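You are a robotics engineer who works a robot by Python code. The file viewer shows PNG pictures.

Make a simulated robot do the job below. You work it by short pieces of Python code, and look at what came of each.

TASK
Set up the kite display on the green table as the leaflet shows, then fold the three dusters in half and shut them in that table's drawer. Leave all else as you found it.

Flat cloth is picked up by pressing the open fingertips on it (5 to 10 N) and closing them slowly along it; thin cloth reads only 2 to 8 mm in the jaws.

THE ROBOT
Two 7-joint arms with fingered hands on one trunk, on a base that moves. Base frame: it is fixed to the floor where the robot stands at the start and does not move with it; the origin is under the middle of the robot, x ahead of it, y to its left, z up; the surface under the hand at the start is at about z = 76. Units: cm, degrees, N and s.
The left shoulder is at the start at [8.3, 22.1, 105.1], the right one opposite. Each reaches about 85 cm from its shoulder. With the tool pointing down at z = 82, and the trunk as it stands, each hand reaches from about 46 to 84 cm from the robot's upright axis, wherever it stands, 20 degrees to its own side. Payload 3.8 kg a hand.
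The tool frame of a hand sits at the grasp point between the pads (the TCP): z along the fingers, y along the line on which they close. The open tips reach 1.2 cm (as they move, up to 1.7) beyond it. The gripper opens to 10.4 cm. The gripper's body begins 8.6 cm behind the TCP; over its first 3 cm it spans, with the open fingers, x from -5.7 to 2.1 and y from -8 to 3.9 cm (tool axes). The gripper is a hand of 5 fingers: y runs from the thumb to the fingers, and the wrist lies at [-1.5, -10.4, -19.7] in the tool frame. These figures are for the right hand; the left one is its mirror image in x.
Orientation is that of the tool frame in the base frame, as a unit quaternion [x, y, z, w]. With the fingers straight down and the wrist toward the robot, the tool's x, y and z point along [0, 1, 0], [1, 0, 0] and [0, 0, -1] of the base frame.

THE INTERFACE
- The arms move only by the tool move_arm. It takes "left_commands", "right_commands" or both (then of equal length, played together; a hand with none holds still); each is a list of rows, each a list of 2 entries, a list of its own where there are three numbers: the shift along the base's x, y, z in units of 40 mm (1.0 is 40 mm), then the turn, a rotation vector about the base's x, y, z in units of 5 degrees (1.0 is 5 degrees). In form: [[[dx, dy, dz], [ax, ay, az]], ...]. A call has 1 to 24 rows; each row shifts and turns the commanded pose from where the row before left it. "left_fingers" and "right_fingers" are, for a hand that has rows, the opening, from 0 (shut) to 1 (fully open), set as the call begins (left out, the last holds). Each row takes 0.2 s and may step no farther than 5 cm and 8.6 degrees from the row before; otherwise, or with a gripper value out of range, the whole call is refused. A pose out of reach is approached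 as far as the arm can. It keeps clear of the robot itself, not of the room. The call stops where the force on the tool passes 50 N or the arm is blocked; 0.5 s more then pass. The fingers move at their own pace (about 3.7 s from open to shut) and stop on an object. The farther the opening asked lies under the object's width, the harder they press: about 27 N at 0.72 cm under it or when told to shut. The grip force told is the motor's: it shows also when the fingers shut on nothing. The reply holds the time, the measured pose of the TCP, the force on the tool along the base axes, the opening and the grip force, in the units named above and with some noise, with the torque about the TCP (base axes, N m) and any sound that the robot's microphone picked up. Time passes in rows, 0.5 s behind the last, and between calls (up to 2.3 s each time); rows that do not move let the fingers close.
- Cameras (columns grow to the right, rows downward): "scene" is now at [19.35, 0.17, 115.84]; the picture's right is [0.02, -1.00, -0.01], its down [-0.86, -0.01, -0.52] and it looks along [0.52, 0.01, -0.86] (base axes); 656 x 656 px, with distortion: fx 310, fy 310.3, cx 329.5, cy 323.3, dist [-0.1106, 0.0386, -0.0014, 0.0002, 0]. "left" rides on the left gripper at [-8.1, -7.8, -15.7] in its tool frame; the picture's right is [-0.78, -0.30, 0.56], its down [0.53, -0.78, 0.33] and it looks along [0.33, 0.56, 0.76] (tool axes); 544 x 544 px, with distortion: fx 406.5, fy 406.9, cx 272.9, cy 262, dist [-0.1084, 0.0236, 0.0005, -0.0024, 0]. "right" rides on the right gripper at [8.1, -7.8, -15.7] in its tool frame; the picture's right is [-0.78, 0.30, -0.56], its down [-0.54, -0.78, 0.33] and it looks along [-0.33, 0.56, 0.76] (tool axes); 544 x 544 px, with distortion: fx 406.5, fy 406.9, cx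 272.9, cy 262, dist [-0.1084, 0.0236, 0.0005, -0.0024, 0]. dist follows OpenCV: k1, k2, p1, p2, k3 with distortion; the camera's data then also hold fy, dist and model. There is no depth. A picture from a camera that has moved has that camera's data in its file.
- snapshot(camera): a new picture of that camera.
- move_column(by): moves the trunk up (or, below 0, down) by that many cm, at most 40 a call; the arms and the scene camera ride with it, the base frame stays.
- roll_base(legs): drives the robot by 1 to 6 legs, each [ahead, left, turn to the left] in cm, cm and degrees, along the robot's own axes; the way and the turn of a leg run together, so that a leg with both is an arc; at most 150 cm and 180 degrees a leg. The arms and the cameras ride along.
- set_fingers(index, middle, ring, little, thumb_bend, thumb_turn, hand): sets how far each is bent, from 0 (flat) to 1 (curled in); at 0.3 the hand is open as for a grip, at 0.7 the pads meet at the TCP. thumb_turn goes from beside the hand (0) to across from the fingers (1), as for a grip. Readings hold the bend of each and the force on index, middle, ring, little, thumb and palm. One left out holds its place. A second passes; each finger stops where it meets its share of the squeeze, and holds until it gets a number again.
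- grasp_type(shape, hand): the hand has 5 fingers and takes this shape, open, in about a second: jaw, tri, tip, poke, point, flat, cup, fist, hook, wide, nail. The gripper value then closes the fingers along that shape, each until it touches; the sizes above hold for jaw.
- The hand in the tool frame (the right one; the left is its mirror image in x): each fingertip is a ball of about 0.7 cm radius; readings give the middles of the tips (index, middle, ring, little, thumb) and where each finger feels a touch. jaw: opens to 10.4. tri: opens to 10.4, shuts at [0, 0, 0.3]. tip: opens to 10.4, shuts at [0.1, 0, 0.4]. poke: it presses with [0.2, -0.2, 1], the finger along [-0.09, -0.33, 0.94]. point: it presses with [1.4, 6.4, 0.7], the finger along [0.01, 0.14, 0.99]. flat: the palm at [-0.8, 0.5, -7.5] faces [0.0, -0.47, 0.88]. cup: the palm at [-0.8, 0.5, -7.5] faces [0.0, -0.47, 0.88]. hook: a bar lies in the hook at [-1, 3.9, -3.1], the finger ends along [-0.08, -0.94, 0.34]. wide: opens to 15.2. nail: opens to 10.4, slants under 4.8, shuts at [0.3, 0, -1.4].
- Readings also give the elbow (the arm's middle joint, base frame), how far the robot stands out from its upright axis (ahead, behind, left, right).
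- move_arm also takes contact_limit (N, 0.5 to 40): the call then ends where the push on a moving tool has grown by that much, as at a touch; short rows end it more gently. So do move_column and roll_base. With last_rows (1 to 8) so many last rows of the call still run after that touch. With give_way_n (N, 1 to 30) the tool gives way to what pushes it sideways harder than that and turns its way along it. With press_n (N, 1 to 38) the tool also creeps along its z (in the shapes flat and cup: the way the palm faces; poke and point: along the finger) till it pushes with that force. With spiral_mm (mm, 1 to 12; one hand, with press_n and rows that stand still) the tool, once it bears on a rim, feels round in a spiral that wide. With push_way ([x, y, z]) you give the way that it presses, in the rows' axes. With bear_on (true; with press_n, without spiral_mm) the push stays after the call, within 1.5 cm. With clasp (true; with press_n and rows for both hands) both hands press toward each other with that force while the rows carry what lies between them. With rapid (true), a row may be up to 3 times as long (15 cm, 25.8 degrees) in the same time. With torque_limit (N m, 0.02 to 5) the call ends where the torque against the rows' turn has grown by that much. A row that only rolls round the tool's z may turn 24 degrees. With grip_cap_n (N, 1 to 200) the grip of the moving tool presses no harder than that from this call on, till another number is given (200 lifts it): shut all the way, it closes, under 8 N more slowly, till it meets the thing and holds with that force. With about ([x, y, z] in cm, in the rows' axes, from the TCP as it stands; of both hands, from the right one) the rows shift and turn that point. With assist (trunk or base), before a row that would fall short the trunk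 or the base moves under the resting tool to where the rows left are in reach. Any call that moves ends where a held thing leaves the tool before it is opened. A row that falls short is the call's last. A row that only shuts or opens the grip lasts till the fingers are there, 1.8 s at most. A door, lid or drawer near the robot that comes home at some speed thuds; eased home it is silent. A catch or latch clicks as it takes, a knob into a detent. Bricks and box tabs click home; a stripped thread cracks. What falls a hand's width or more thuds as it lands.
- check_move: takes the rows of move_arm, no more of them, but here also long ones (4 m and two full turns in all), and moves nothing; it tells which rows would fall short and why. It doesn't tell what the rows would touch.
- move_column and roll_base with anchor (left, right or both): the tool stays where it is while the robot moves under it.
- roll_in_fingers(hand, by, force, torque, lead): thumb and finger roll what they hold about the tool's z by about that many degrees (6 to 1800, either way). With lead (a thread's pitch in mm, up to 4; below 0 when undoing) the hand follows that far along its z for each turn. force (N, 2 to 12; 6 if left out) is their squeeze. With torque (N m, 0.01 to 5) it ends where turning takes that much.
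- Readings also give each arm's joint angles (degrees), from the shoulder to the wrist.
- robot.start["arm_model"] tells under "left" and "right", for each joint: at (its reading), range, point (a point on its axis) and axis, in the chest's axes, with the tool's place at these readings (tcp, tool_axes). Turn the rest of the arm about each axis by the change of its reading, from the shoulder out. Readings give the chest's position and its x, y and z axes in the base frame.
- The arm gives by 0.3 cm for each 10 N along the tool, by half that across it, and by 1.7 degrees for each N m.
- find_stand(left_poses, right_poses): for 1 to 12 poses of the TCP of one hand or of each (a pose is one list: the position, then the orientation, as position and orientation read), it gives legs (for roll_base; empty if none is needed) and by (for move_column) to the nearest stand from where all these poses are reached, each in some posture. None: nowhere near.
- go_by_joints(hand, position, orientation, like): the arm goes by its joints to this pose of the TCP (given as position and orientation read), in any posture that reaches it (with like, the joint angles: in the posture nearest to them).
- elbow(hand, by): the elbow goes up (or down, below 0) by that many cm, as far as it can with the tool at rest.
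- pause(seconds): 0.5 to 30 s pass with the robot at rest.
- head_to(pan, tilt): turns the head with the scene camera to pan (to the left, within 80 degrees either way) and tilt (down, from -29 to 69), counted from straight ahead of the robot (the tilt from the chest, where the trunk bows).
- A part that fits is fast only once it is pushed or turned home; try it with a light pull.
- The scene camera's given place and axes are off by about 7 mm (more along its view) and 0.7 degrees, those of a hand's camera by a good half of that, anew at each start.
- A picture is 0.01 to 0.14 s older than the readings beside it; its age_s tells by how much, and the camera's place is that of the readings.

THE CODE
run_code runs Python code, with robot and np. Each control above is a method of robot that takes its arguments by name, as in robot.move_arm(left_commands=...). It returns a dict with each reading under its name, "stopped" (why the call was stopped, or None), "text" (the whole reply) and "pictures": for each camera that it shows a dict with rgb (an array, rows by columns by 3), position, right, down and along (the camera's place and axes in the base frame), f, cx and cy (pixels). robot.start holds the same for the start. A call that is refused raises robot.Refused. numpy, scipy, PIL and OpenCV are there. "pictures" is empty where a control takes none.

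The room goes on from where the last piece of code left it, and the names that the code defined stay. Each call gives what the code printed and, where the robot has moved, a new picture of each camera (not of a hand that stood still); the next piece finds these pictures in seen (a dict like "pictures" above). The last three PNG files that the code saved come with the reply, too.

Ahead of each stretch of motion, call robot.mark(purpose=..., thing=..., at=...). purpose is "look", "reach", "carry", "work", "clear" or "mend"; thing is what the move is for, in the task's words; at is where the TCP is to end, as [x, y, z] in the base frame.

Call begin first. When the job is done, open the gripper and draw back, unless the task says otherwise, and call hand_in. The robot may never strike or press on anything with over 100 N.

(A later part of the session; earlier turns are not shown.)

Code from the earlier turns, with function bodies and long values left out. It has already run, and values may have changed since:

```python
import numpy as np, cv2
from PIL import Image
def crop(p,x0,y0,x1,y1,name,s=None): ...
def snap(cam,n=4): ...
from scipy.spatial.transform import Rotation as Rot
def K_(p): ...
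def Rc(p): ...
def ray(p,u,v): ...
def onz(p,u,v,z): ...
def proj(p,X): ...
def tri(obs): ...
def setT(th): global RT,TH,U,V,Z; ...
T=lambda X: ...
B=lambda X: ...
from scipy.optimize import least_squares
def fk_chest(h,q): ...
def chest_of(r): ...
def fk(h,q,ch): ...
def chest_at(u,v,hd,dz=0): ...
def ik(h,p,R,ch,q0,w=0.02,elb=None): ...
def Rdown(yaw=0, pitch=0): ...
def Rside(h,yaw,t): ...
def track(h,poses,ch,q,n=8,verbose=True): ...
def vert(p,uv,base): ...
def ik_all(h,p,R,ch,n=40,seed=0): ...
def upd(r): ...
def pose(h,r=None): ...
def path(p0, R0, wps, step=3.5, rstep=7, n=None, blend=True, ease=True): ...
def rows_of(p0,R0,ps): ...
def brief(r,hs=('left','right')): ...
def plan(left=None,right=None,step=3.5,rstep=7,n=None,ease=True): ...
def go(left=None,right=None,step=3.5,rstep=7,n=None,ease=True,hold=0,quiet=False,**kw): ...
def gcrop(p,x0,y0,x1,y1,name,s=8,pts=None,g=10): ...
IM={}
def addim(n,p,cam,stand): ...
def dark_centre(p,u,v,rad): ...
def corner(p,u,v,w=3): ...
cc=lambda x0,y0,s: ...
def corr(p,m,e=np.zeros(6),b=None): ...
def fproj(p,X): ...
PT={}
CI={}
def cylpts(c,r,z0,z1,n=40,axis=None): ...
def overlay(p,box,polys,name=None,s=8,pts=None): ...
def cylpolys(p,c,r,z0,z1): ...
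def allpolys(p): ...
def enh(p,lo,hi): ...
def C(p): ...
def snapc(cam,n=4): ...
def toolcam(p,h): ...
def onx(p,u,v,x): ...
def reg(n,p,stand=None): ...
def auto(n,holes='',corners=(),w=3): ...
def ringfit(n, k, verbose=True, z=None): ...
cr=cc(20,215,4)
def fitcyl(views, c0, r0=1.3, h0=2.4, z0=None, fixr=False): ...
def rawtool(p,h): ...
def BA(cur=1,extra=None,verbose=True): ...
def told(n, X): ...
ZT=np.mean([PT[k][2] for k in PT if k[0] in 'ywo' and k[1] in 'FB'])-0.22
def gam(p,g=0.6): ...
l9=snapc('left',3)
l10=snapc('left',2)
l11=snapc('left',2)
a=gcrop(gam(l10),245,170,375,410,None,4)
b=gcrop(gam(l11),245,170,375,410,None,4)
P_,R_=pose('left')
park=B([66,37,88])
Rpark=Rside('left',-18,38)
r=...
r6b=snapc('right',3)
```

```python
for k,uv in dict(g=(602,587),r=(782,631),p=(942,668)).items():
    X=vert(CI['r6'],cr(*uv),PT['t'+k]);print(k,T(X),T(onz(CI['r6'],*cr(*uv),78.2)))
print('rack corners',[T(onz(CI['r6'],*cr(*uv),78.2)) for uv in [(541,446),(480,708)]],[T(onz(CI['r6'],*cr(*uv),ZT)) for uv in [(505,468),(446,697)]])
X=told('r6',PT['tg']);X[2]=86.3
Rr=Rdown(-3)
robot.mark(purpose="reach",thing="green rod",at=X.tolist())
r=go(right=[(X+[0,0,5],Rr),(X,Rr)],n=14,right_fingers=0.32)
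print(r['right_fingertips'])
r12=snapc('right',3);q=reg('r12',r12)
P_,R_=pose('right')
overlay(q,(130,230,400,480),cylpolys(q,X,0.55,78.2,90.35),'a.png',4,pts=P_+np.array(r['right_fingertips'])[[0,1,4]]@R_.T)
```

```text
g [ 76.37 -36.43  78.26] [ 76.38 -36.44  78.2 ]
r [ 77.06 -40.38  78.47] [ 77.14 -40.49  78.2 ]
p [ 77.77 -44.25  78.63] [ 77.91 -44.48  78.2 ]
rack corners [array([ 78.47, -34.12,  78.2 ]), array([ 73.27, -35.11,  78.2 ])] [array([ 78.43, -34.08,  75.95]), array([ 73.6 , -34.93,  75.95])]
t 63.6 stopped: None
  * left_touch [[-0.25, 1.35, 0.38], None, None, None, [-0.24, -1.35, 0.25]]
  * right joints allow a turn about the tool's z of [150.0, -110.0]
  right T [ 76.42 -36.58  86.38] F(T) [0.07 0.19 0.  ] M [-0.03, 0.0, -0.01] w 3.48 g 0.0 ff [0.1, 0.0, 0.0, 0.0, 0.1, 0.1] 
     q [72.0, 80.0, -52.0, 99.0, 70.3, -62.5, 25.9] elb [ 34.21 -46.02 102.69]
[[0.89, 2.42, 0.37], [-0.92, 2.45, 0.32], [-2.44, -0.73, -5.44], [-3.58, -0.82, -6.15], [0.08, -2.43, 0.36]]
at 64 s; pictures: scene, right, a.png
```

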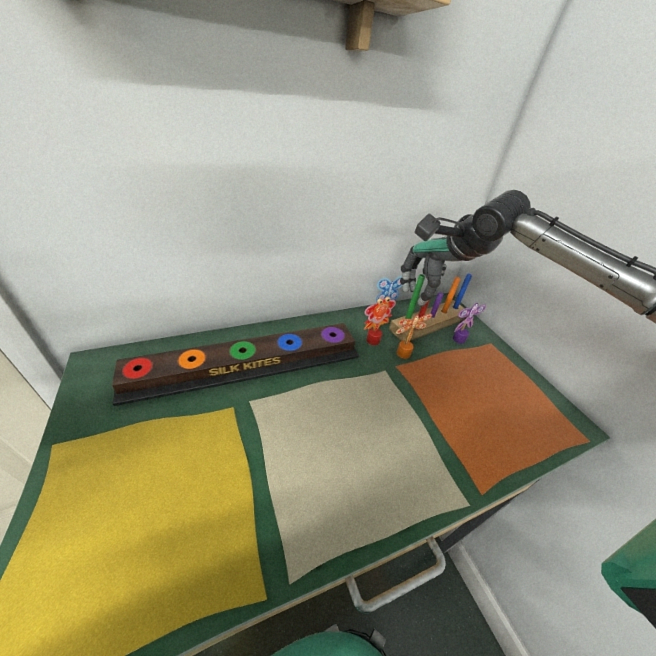

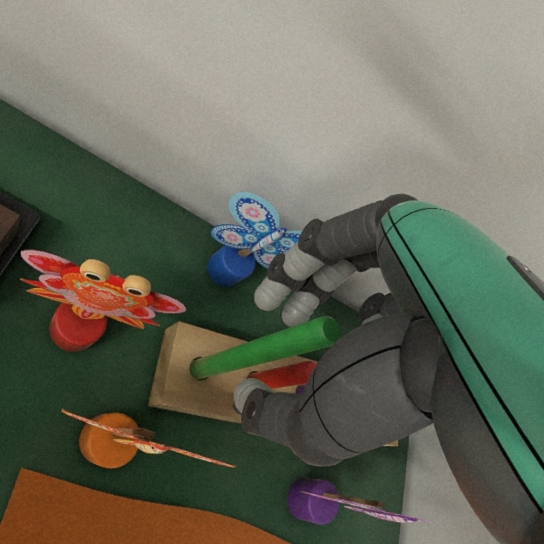

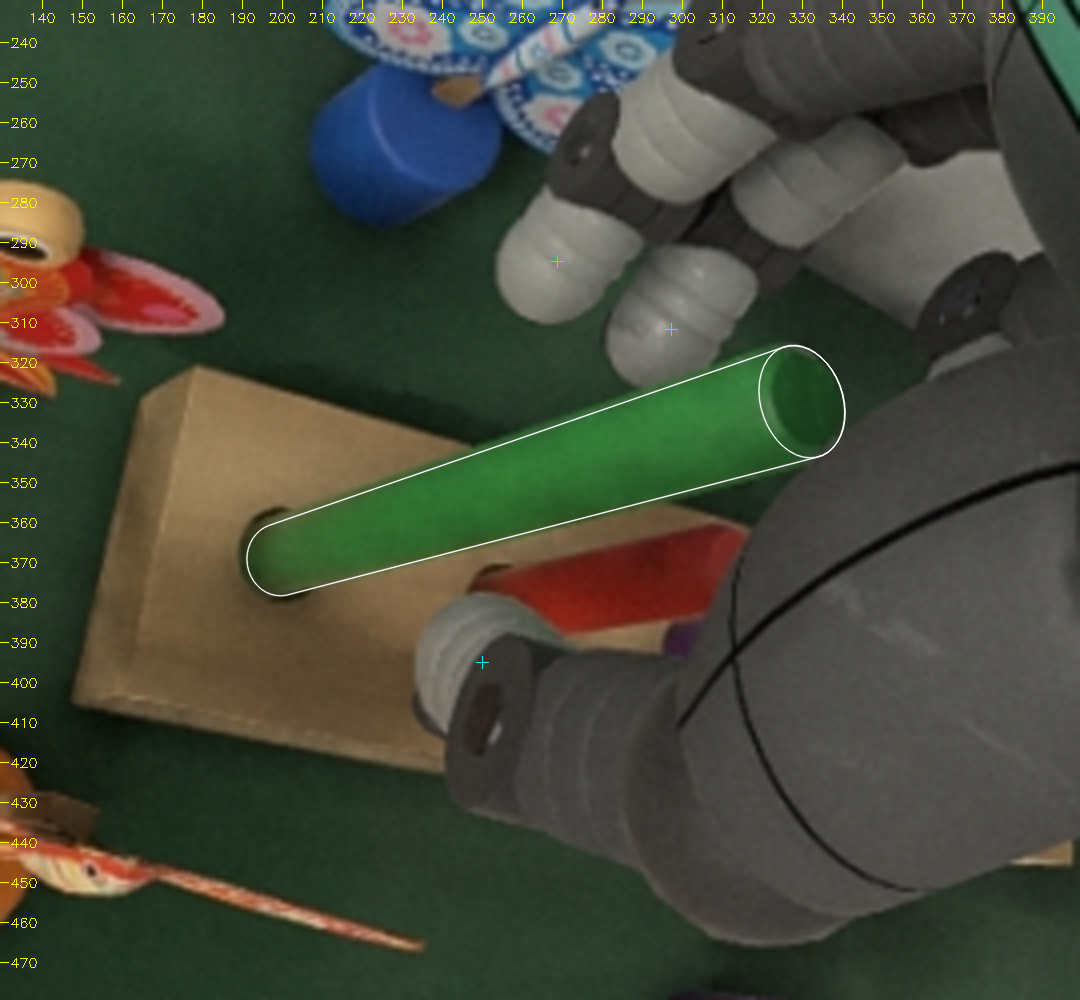

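```python
r=go(right=[(X-0.15*Rr[:,1],Rr)],n=1,hold=6,right_fingers=0.0,grip_cap_n=16)
print(r['right_fingertips'])
r13=snapc('right',3);q=reg('r13',r13)
P_,R_=pose('right')
overlay(q,(130,230,400,480),cylpolys(q,X,0.55,78.2,90.35),'a.png',4,pts=P_+np.array(r['right_fingertips'])[[0,1,4]]@R_.T)
```

```text
t 65.5 stopped: None
  * left_mean force [-0.63, -0.14, -0.24]
  * left_touch [[-0.15, 1.26, 0.44], None, None, None, [-0.15, -1.3, 0.37]]
  * right_mean force [-0.05, -0.01, -0.06]
  * right_touch [[0.4, 0.28, 0.38], [-0.49, 0.47, 0.6], None, None, [-0.02, -0.46, 0.15]]
  * right joints allow a turn about the tool's z of [160.0, -110.0]
  right T [ 76.18 -36.61  86.26] F(T) [ 0.47 -0.18 -0.2 ] M [0.03, -0.05, 0.0] w 0.6 g 10.8 ff [5.8, 7.8, 0.0, 0.0, 10.3, 0.0] 
     q [71.7, 80.6, -52.0, 99.6, 70.4, -62.1, 26.2] elb [ 33.99 -46.07 102.81]
[[0.79, 0.49, 0.4], [-0.82, 0.81, 0.34], [-2.46, -0.66, -5.77], [-3.63, -0.78, -6.43], [0.08, -1.06, 0.2]]
at 65 s; pictures: scene, right, a.png
```

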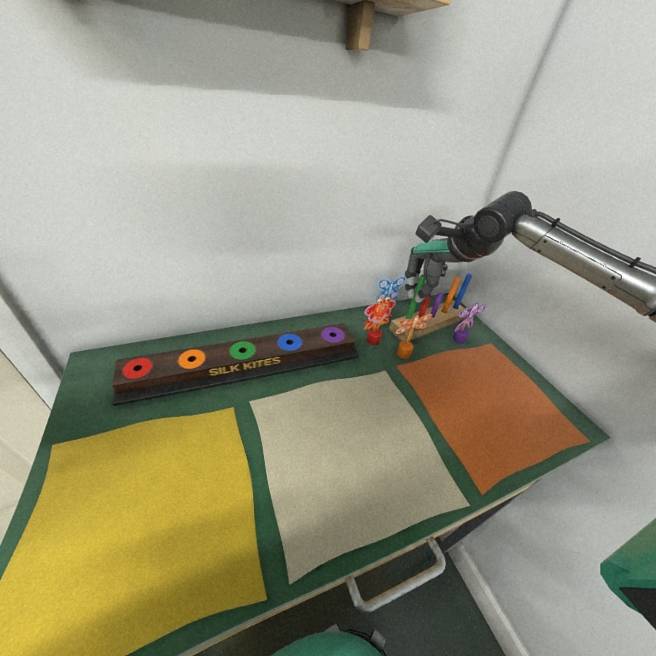

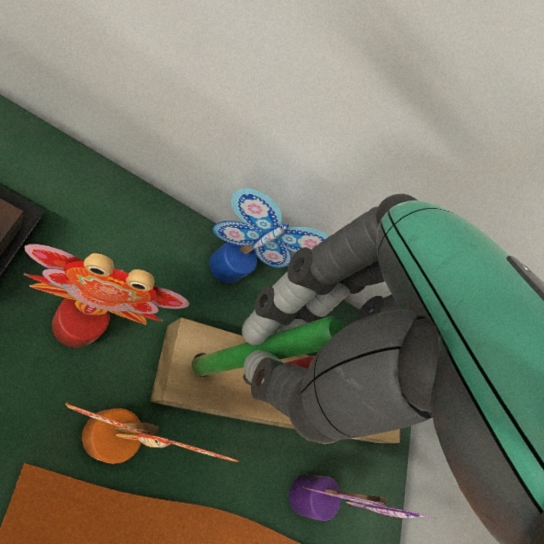

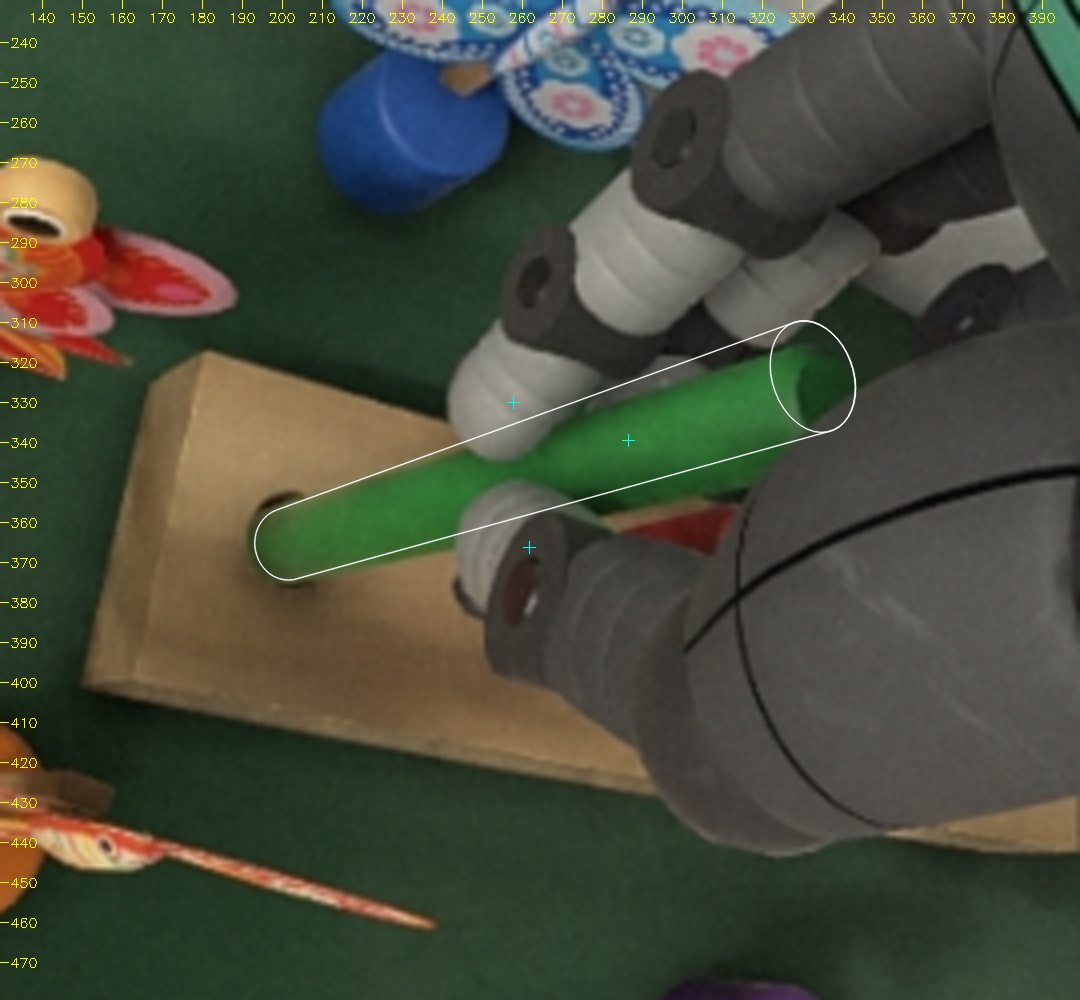

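```python
P_,R_=pose('right')
Rh=Rdown(12)
tgt=PT['hg']+[0,0,10.2+1.5]
robot.mark(purpose="carry",thing="green rod",at=(PT['hg']+[0,0,8]).tolist())
r=go(right=[(P_+[0,0,3.5],R_)],step=1.0,quiet=True)
r=go(right=[(P_+[0,0,11.5],R_),(P_+B([0,5,12.5]),Rdown(0)),(B([76.3,-20,98]),Rdown(5)),(tgt+[0,0,3],Rh),(tgt,Rh)],step=3)
print(r['right_fingertips'])
r14=snapc('right',4);q=reg('r14',r14);s14=snapc('scene',6);reg('s14',s14)
gcrop(r14,130,230,400,480,'a.png',4);gcrop(s14,190,250,300,370,'b.png',8)
```

```text
t 70.8 stopped: None
  * left_touch [[-0.16, 1.41, 0.44], None, None, None, [-0.24, -1.23, 0.28]]
  * right_touch [[0.42, 0.18, 0.33], [-0.53, 0.54, 0.52], None, None, [-0.04, -0.53, 0.2]]
  * right joints allow a turn about the tool's z of [130.0, -130.0]
  right T [76.33 -2.94 90.8 ] F(T) [-0.19  0.07 -0.3 ] M [0.01, -0.03, -0.01] w 0.4 g 13.7 ff [6.3, 12.1, 0.0, 0.1, 10.8, 0.0] 
     q [89.1, 39.1, -62.4, 104.4, 53.5, -85.5, 48.3] elb [ 50.11 -33.19  99.91]
[[0.91, 0.28, 0.44], [-0.83, 0.77, 0.34], [-2.49, -0.45, -6.55], [-3.74, -0.67, -7.1], [-0.14, -1.16, 0.19]]
at 71 s; pictures: scene, right, a.png, b.png
```

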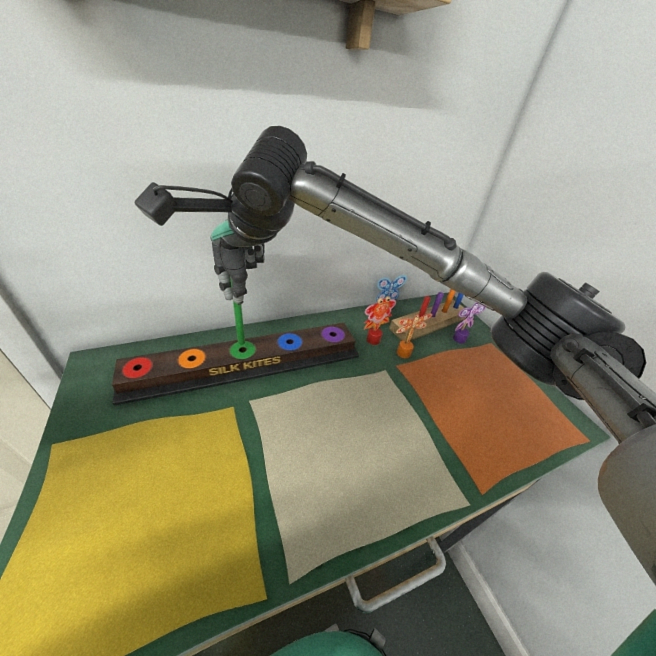

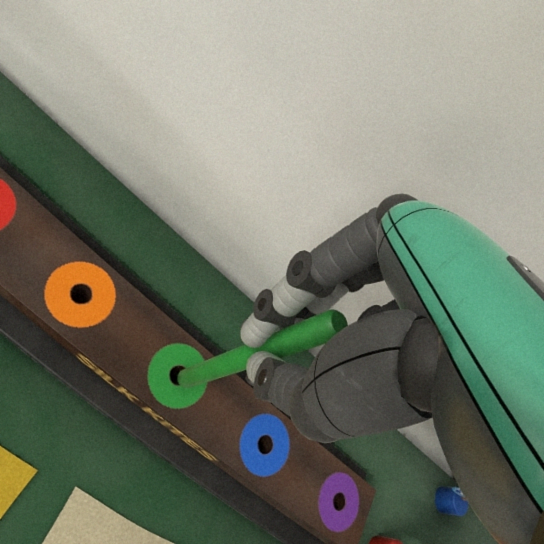

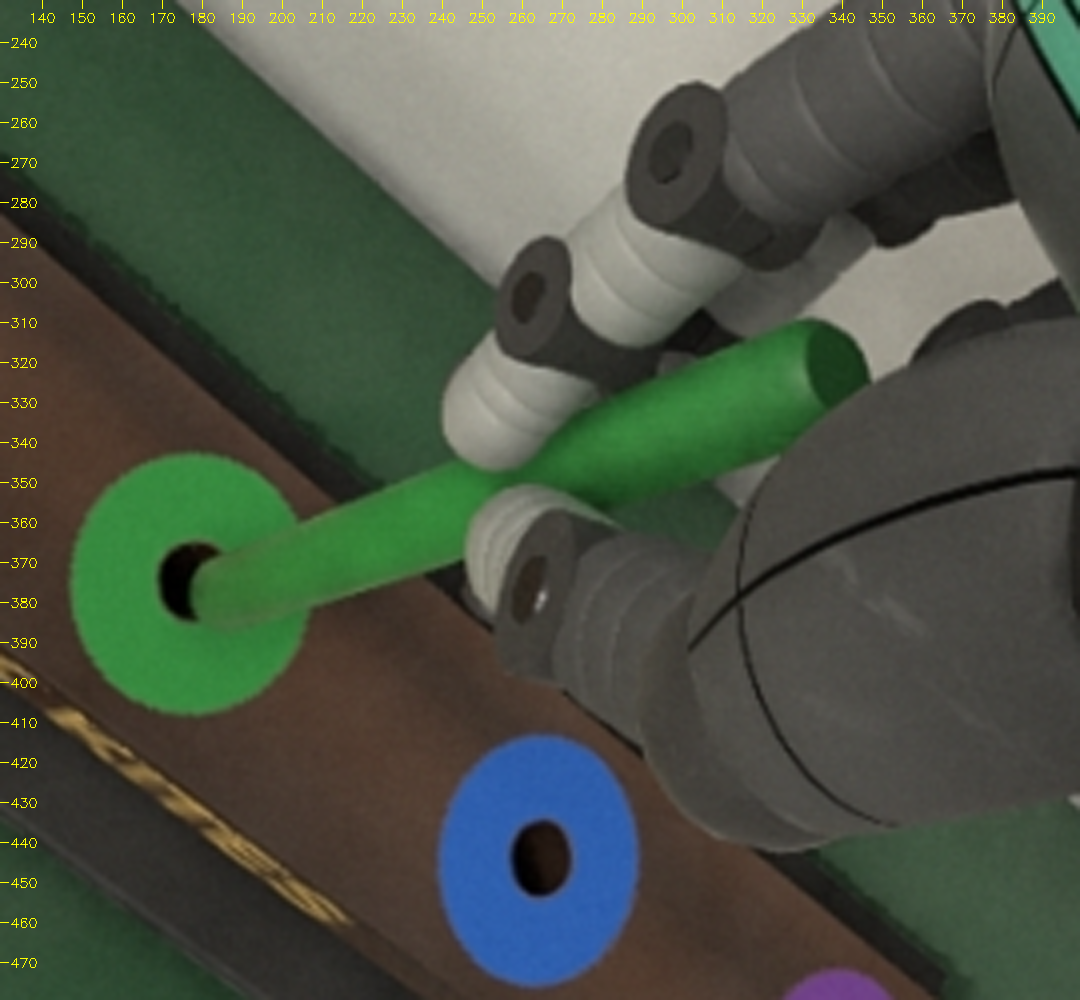

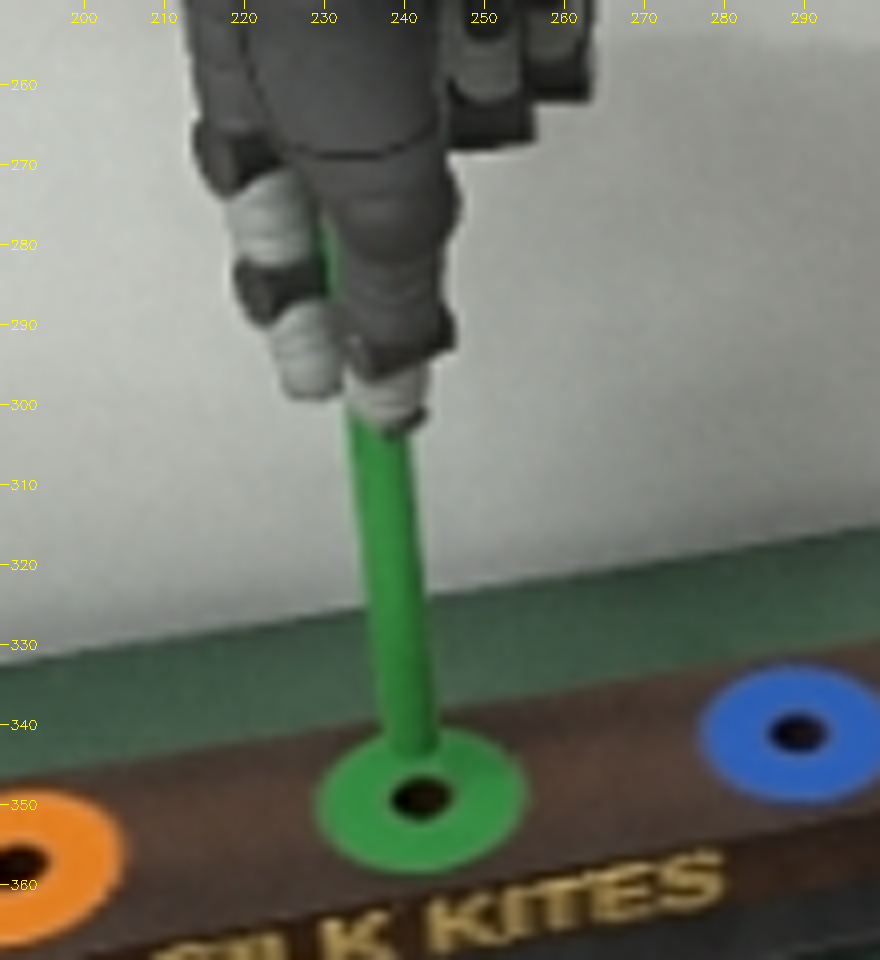

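```python
def lock(n,holes,extra=(),verbose=True):
    I=IM[n];q=C(I['p']);CI[n]=q;obs=list(extra)
    for k in holes:
        o=ringfit(q,k,verbose=False)
        if o is not None: obs.append((PT['h'+k],o[1]))
    X=np.array([o[0] for o in obs]);uv=np.array([o[1] for o in obs])
    sg=np.array([.06]*3+[.08]*3 if I['cam']=='scene' else [.2]*3+[.2]*3)
    s=least_squares(lambda e:np.r_[((fproj(corr(q,np.zeros(6),e),X)-uv)/0.3).ravel(),e/sg],np.zeros(6),loss='soft_l1')
    CI[n]=corr(q,np.zeros(6),s.x)
    if verbose: print(n,'lock',len(obs),T(s.x[:3]),s.x[3:],'res',np.abs(s.fun[:-6]).max()*.3)
    return CI[n]
def rodpts(b,d,r,L,n=40):
    d=d/np.linalg.norm(d);e1=np.cross(d,[1,0,0]);e1/=np.linalg.norm(e1);e2=np.cross(d,e1)
    a=np.linspace(0,2*np.pi,n,endpoint=False);ring=r*(np.cos(a)[:,None]*e1+np.sin(a)[:,None]*e2)
    return np.r_[b+ring,b+d*L+ring]
def rodpolys(q,b,d,r,L):
    X=rodpts(b,d,r,L);h=cv2.convexHull(fproj(q,X).astype(np.float32),returnPoints=False)[:,0];H=X[h]
    D=np.concatenate([H[i]+(H[(i+1)%len(H)]-H[i])*np.linspace(0,1,6,endpoint=False)[:,None] for i in range(len(H))])
    return [D,X[40:]]
def ray_cyl(q,uv,b,d,r,L):
    # signed distance of a pixel's ray from the cylinder's outline (cm)
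    out=[]
    for p in uv:
        o,w=ray(q,*p);e1=np.cross(w,d);e1/=np.linalg.norm(e1);e2=np.cross(e1,w)   # e2: the axis as seen
        x=(o-b)@e1;y=(o-b)@e2;s=d@e2;c=abs(d@w)
        if y<0: out.append((np.hypot(x,y/c)-r)*np.hypot(x,y/c)/max(np.hypot(x,y/c/c),1e-9))
        elif y>L*s: yy=y-L*s;out.append((np.hypot(x,yy/c)-r)*np.hypot(x,yy/c)/max(np.hypot(x,yy/c/c),1e-9))
        else: out.append(abs(x)-r)
    return np.array(out)
def fitrod_manual(views,b0,L0,r0=0.58,d0=Z,sL=0.3,sr=0.05,sd=5):
    def f(x):
        d=np.array([x[3],x[4],1.]);d/=np.linalg.norm(d)
        return np.r_[np.concatenate([ray_cyl(q,uv,x[:3],d,x[5],x[6])/s for q,uv,s in views]),(x[5]-r0)/sr,(x[6]-L0)/sL,(x[3:5]-d0[:2]/d0[2])/np.radians(sd)]
    s=least_squares(f,np.r_[b0,d0[:2]/d0[2],r0,L0],loss='soft_l1');x=s.x;d=np.array([x[3],x[4],1.]);d/=np.linalg.norm(d)
    return x[:3],d,x[5],x[6],s.fun
qa=lock('r14','ogbp');qb=lock('s14','rogbp')
ca=cc(130,230,4);cb=cc(190,250,8)
A_=[ca(*p) for p in [(190,595),(200,568),(205,622),(300,525),(380,492),(440,467),(330,603),(400,580),(455,563),(600,401),(700,362),(790,323),(650,487),(740,456),(830,323),(860,352)]]
B_=[cb(*p) for p in [(347,430),(358,530),(368,620),(378,700),(411,450),(420,540),(428,620),(434,690),(412,761)]]
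P_,R_=pose('right')
b,d,rr,L,res=fitrod_manual([(qa,A_,0.025),(qb,B_,0.04)],P_-[0,0,10.2],14)
print('bottom-hole',T(b-PT['hg']),'tilt deg',np.degrees(T(d))[:2],'r',rr,'L',L,res.round(1))
print('in tool',R_.T@(told('r14',b)-P_))
a=overlay(qa,(130,280,380,430),rodpolys(qa,b,d,rr,L),'a.png',4);overlay(qb,(210,270,280,370),rodpolys(qb,b,d,rr,L),'b.png',8)
```

```text
r14 lock 4 [-0.05  0.02  0.03] [-0.15 -0.03  0.11] res 0.21451044385278809
ring b not found
s14 lock 4 [-0. -0. -0.] [-0.    0.01 -0.  ] res 0.09294475198041142
bottom-hole [-0.64  0.06  2.31] tilt deg [2.89 0.35] r 0.5724727010834745 L 13.815219019221857 [-0.4 -0.  -1.7 -0.1  0.1  0.3  1.9  1.4  1.7  0.3 -0.7 -0.2 -3.6 -3.8
 -0.8  0.5 -0.5  0.3  1.   1.3  0.5  0.1 -0.3 -1.3  1.6 -0.2 -0.6  0.5
  0.3]
in tool [ 0.14 -0.57  9.47]
at 71 s; pictures: a.png, b.png
```

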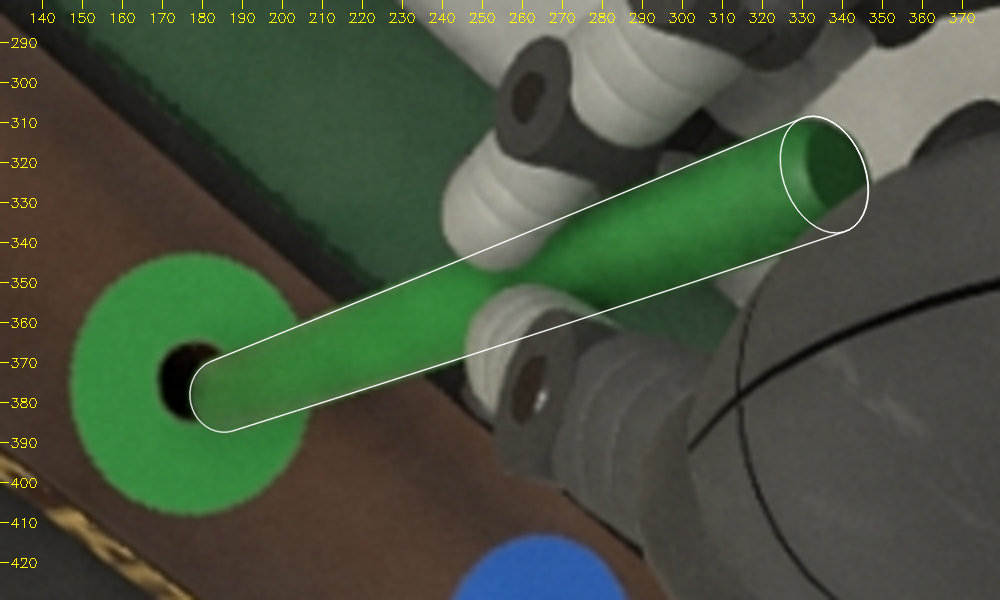

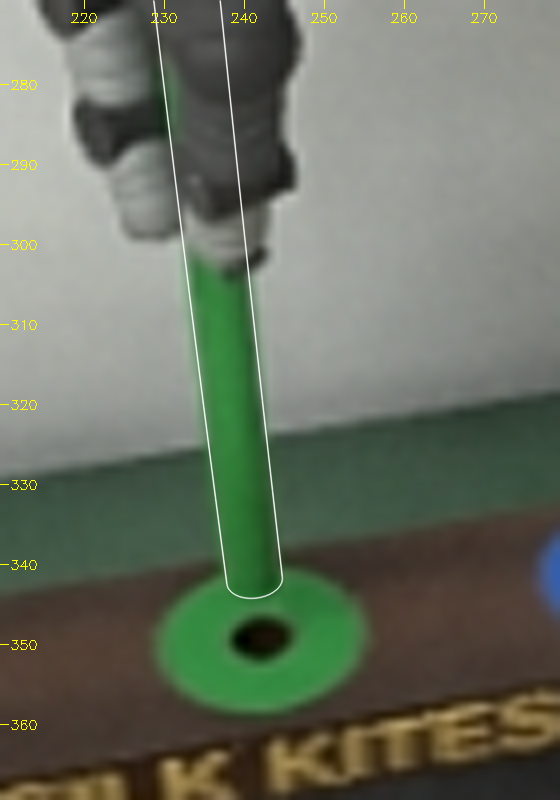

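```python
def align(h,n,b,d,target):
    # hand pose that puts the point b (true) on target (true) with d upright
    P_,R_=pose(h,IM[n]['p']['st']);bt=told(n,b);dt=told(n,b+d)-bt;zt=told(n,b+Z)-bt
    ax=np.cross(dt,zt);Rk=Rot.from_rotvec(ax/max(np.linalg.norm(ax),1e-9)*np.arcsin(np.linalg.norm(ax))).as_matrix()
    return told(n,target)+Rk@(P_-bt),Rk@R_
p1,R1=align('right','r14',b,d,PT['hg'])
robot.mark(purpose="work",thing="green rod",at=(p1-[0,0,2]).tolist())
r=go(right=[(p1+[0,0,0.5],R1)],n=4)
r15=snapc('right',3);reg('r15',r15);s15=snapc('scene',4);reg('s15',s15)
qa=lock('r15','ogbp');qb=lock('s15','rogp')
bb=PT['hg']+[0,0,pose('right')[0][2]-p1[2]]
overlay(qa,(130,280,380,430),rodpolys(qa,bb,Z,rr,L),'a.png',4);overlay(qb,(210,270,280,370),rodpolys(qb,bb,Z,rr,L),'b.png',8)
print(T(pose('right')[0]-p1))
```

```text
t 72.1 stopped: None
  * left_touch [[-0.23, 1.4, 0.37], None, None, None, [-0.16, -1.15, 0.28]]
  * right_touch [[0.45, 0.0, 0.42], [-0.48, 0.92, 0.45], None, None, [-0.09, -0.31, 0.2]]
  * right joints allow a turn about the tool's z of [150.0, -140.0]
  right T [76.52 -2.98 89.02] F(T) [-0.11  0.26 -0.2 ] M [-0.03, -0.03, -0.02] w 0.2 g 11.1 ff [13.4, 15.6, 0.0, 0.1, 11.5, 0.0] 
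     q [86.5, 40.7, -63.4, 106.9, 49.2, -82.2, 50.0] elb [ 49.56 -33.8   98.89]
r15 lock 4 [-0.02  0.03  0.01] [-0.17 -0.05  0.08] res 0.16093545910132434
ring p not found
s15 lock 3 [-0. -0. -0.] [-0.01  0.    0.  ] res 0.08503360063446053
[0.02 0.07 0.52]
at 72 s; pictures: scene, right, a.png, b.png
```

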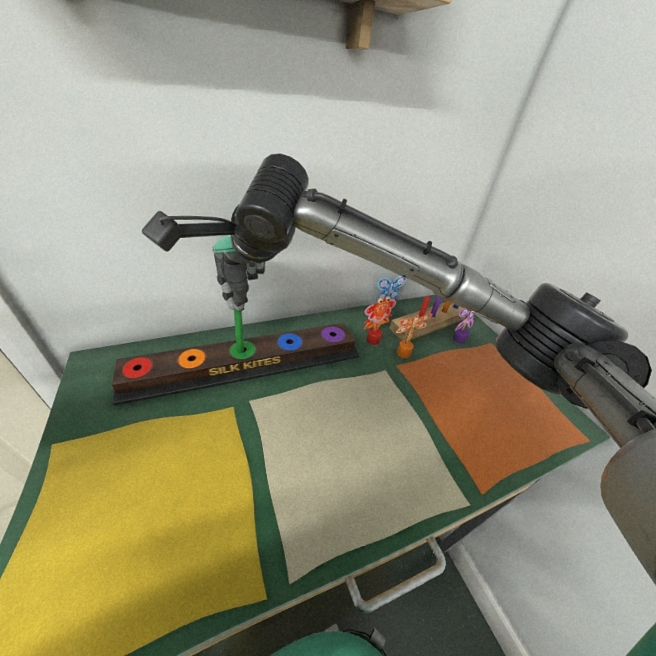

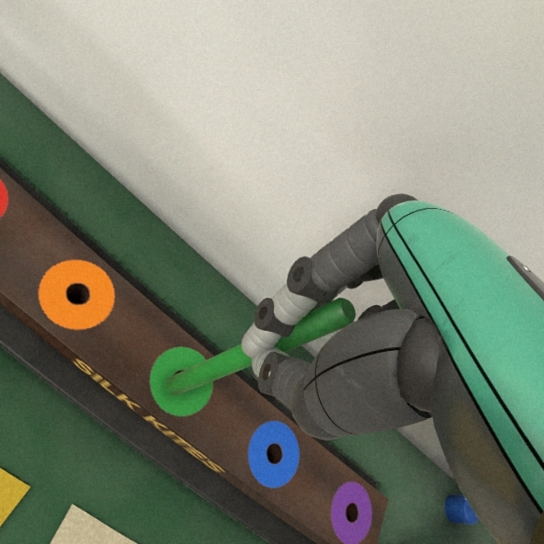

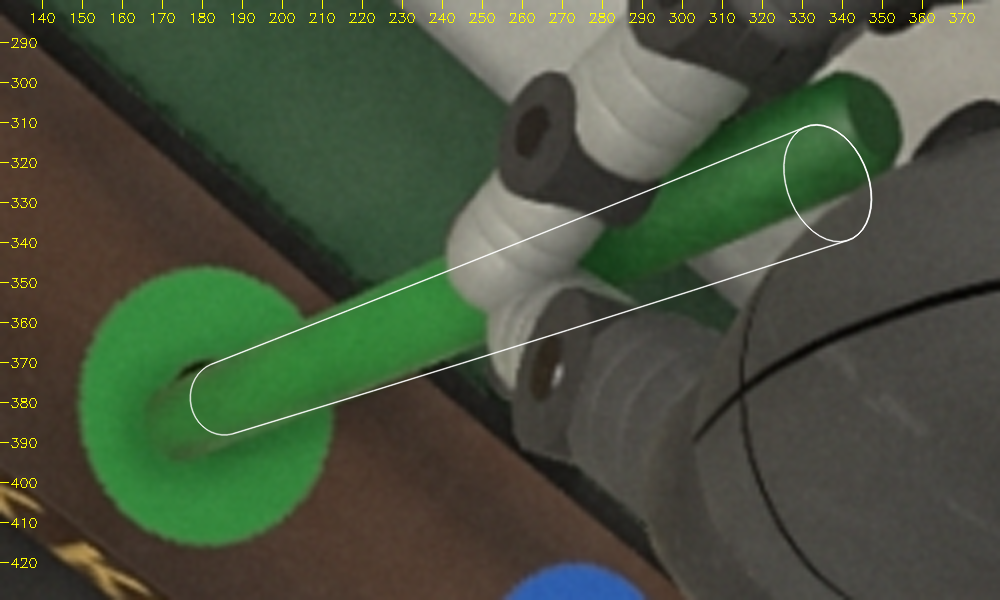

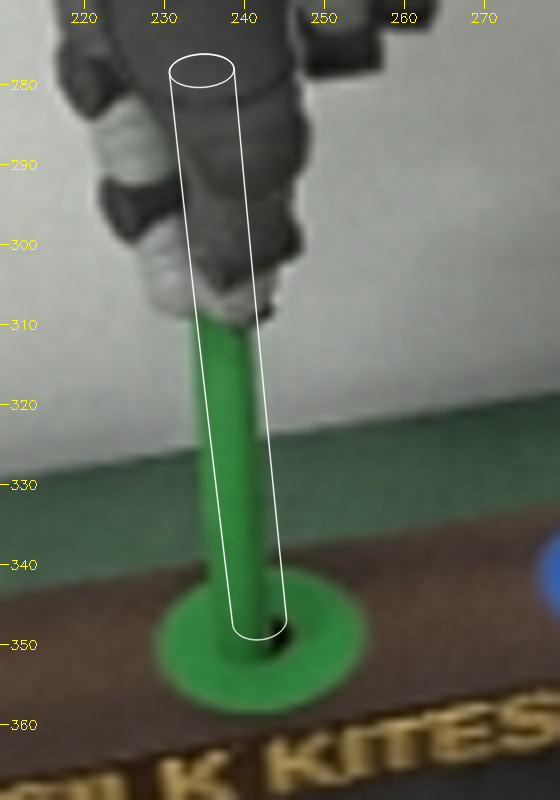

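```python
print(r['right_fingertips'],r['right_bend'])
r=upd(robot.pause(seconds=0.5));brief(r,['right']);print(r['right_fingertips'])
r16=snapc('right',3);reg('r16',r16);s16=snapc('scene',4);reg('s16',s16)
qa=lock('r16','ogbp');qb=lock('s16','rog')
gcrop(r16,130,280,380,430,'a.png',4);gcrop(s16,210,270,280,370,'b.png',8)
```

```text
[[0.74, -0.16, 0.29], [-0.72, 1.25, 0.49], [-2.49, -0.45, -6.55], [-3.74, -0.67, -7.1], [-0.2, -0.68, 0.03]] [0.72, 0.65, 1.0, 1.0, 0.68, 1.0]
t 72.6 stopped: None
  * left_mean force [-0.77, -0.4, -0.46]
  * left_touch [[-0.21, 1.39, 0.4], None, None, None, [-0.13, -1.22, 0.35]]
  * right_mean force [-0.21, 0.07, -0.2]
  * right_touch [[0.43, 0.24, 0.25], [-0.49, 0.76, 0.41], None, None, [-0.04, -0.17, 0.22]]
  right T [76.51 -3.   89.02] F(T) [-0.15  0.17 -0.1 ] M [-0.01, -0.02, -0.01] w 0.32 g 10.8 ff [8.5, 11.2, 0.1, 0.0, 8.1, 0.0] 
     q [86.5, 40.7, -63.4, 106.9, 49.2, -82.3, 50.0] elb [ 49.56 -33.8   98.89]
[[0.77, 0.01, 0.23], [-0.96, 1.04, 0.42], [-2.49, -0.45, -6.55], [-3.74, -0.67, -7.1], [0.08, -0.7, 0.08]]
r16 lock 4 [-0.01  0.03  0.01] [-0.16 -0.05  0.07] res 0.15819295504789468
s16 lock 3 [-0.01 -0.   -0.  ] [-0.01  0.01  0.  ] res 0.07046618100798696
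at 73 s; pictures: scene, a.png, b.png
```

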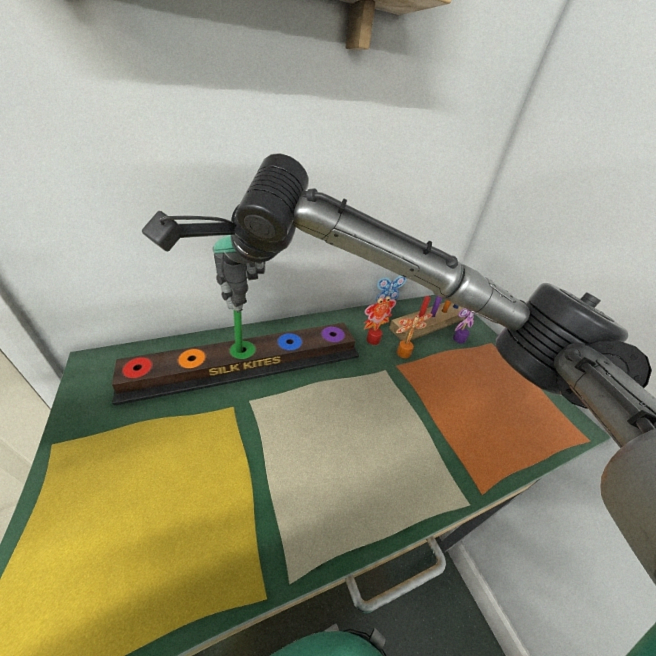

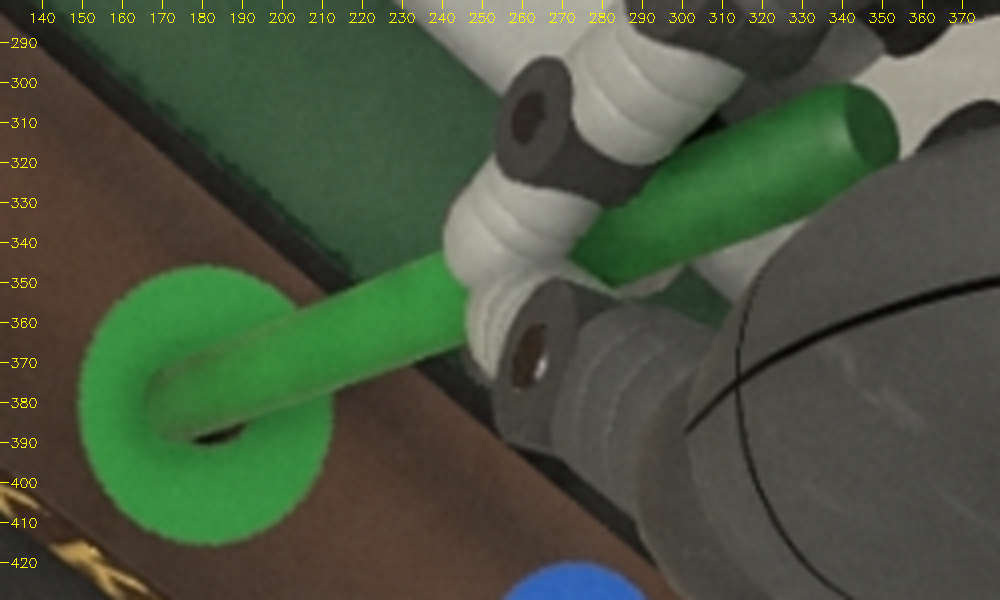

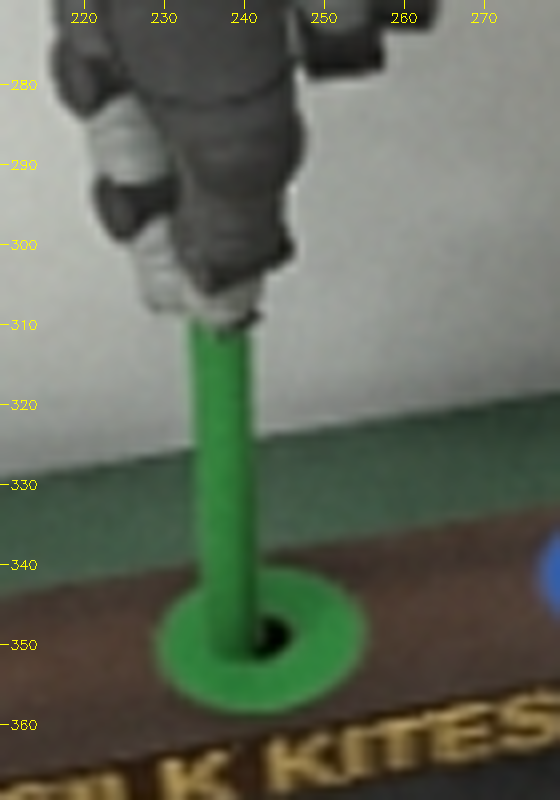

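```python
Z0=[[0,0,0],[0,0,0]]
r=upd(robot.move_arm(right_commands=[Z0]*2,grip_cap_n=9));brief(r,['right']);print(r['right_fingertips'],r['right_bend'])
ra=snapc('right',1)
r=upd(robot.pause(seconds=1));brief(r,['right']);print(r['right_fingertips'],r['right_bend'])
r16=snapc('right',3);reg('r16',r16);s16=snapc('scene',4);reg('s16',s16)
qa=lock('r16','ogbp');qb=lock('s16','rog')
Image.fromarray(np.vstack([gcrop(ra,130,280,380,410,None,4),gcrop(r16,130,280,380,410,None,4)])).save('a.png');gcrop(s16,210,270,280,370,'b.png',8)
```

```text
t 73.3 stopped: None
  * left_mean force [-0.77, -0.41, -0.43]
  * left_touch [[-0.21, 1.38, 0.37], None, None, None, [-0.15, -1.18, 0.31]]
  * right_mean force [-0.2, 0.08, -0.19]
  * right_touch [[0.44, 0.08, 0.34], [-0.58, 0.73, 0.41], None, None, [0.03, -0.27, 0.3]]
  * right joints allow a turn about the tool's z of [150.0, -140.0]
  right T [76.51 -3.   89.02] F(T) [-0.19  0.07 -0.2 ] M [0.0, -0.03, -0.01] w 0.28 g 7.6 ff [12.6, 12.2, 0.1, 0.0, 4.5, 0.1] 
     q [86.6, 40.7, -63.4, 106.9, 49.2, -82.3, 50.0] elb [ 49.56 -33.8   98.89]
[[0.77, 0.01, 0.23], [-0.96, 1.04, 0.42], [-2.49, -0.45, -6.55], [-3.74, -0.67, -7.1], [0.09, -0.74, 0.19]] [0.72, 0.67, 1.0, 1.0, 0.68, 1.0]
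t 74.3 stopped: None
  * left_mean force [-0.74, -0.4, -0.46]
  * left_touch [[-0.17, 1.41, 0.39], None, None, None, [-0.2, -1.16, 0.32]]
  * right_mean force [-0.2, 0.08, -0.19]
  * right_touch [[0.37, 0.14, 0.3], [-0.55, 0.8, 0.37], None, None, [0.04, -0.2, 0.31]]
  right T [76.52 -2.99 89.02] F(T) [-0.11  0.26 -0.2 ] M [-0.02, -0.02, -0.02] w 0.32 g 6.4 ff [10.4, 10.5, 0.1, 0.0, 4.1, 0.0] 
     q [86.6, 40.7, -63.4, 106.9, 49.2, -82.3, 50.0] elb [ 49.56 -33.8   98.89]
[[0.86, 0.18, 0.16], [-0.96, 1.04, 0.42], [-2.49, -0.45, -6.55], [-3.74, -0.67, -7.1], [0.0, -0.81, 0.29]] [0.72, 0.67, 1.0, 1.0, 0.68, 1.0]
r16 lock 4 [-0.02  0.04  0.01] [-0.16 -0.05  0.07] res 0.145401948260087
s16 lock 3 [-0. -0. -0.] [-0.01  0.    0.01] res 0.07845335593395932
at 74 s; pictures: scene, a.png, b.png
```

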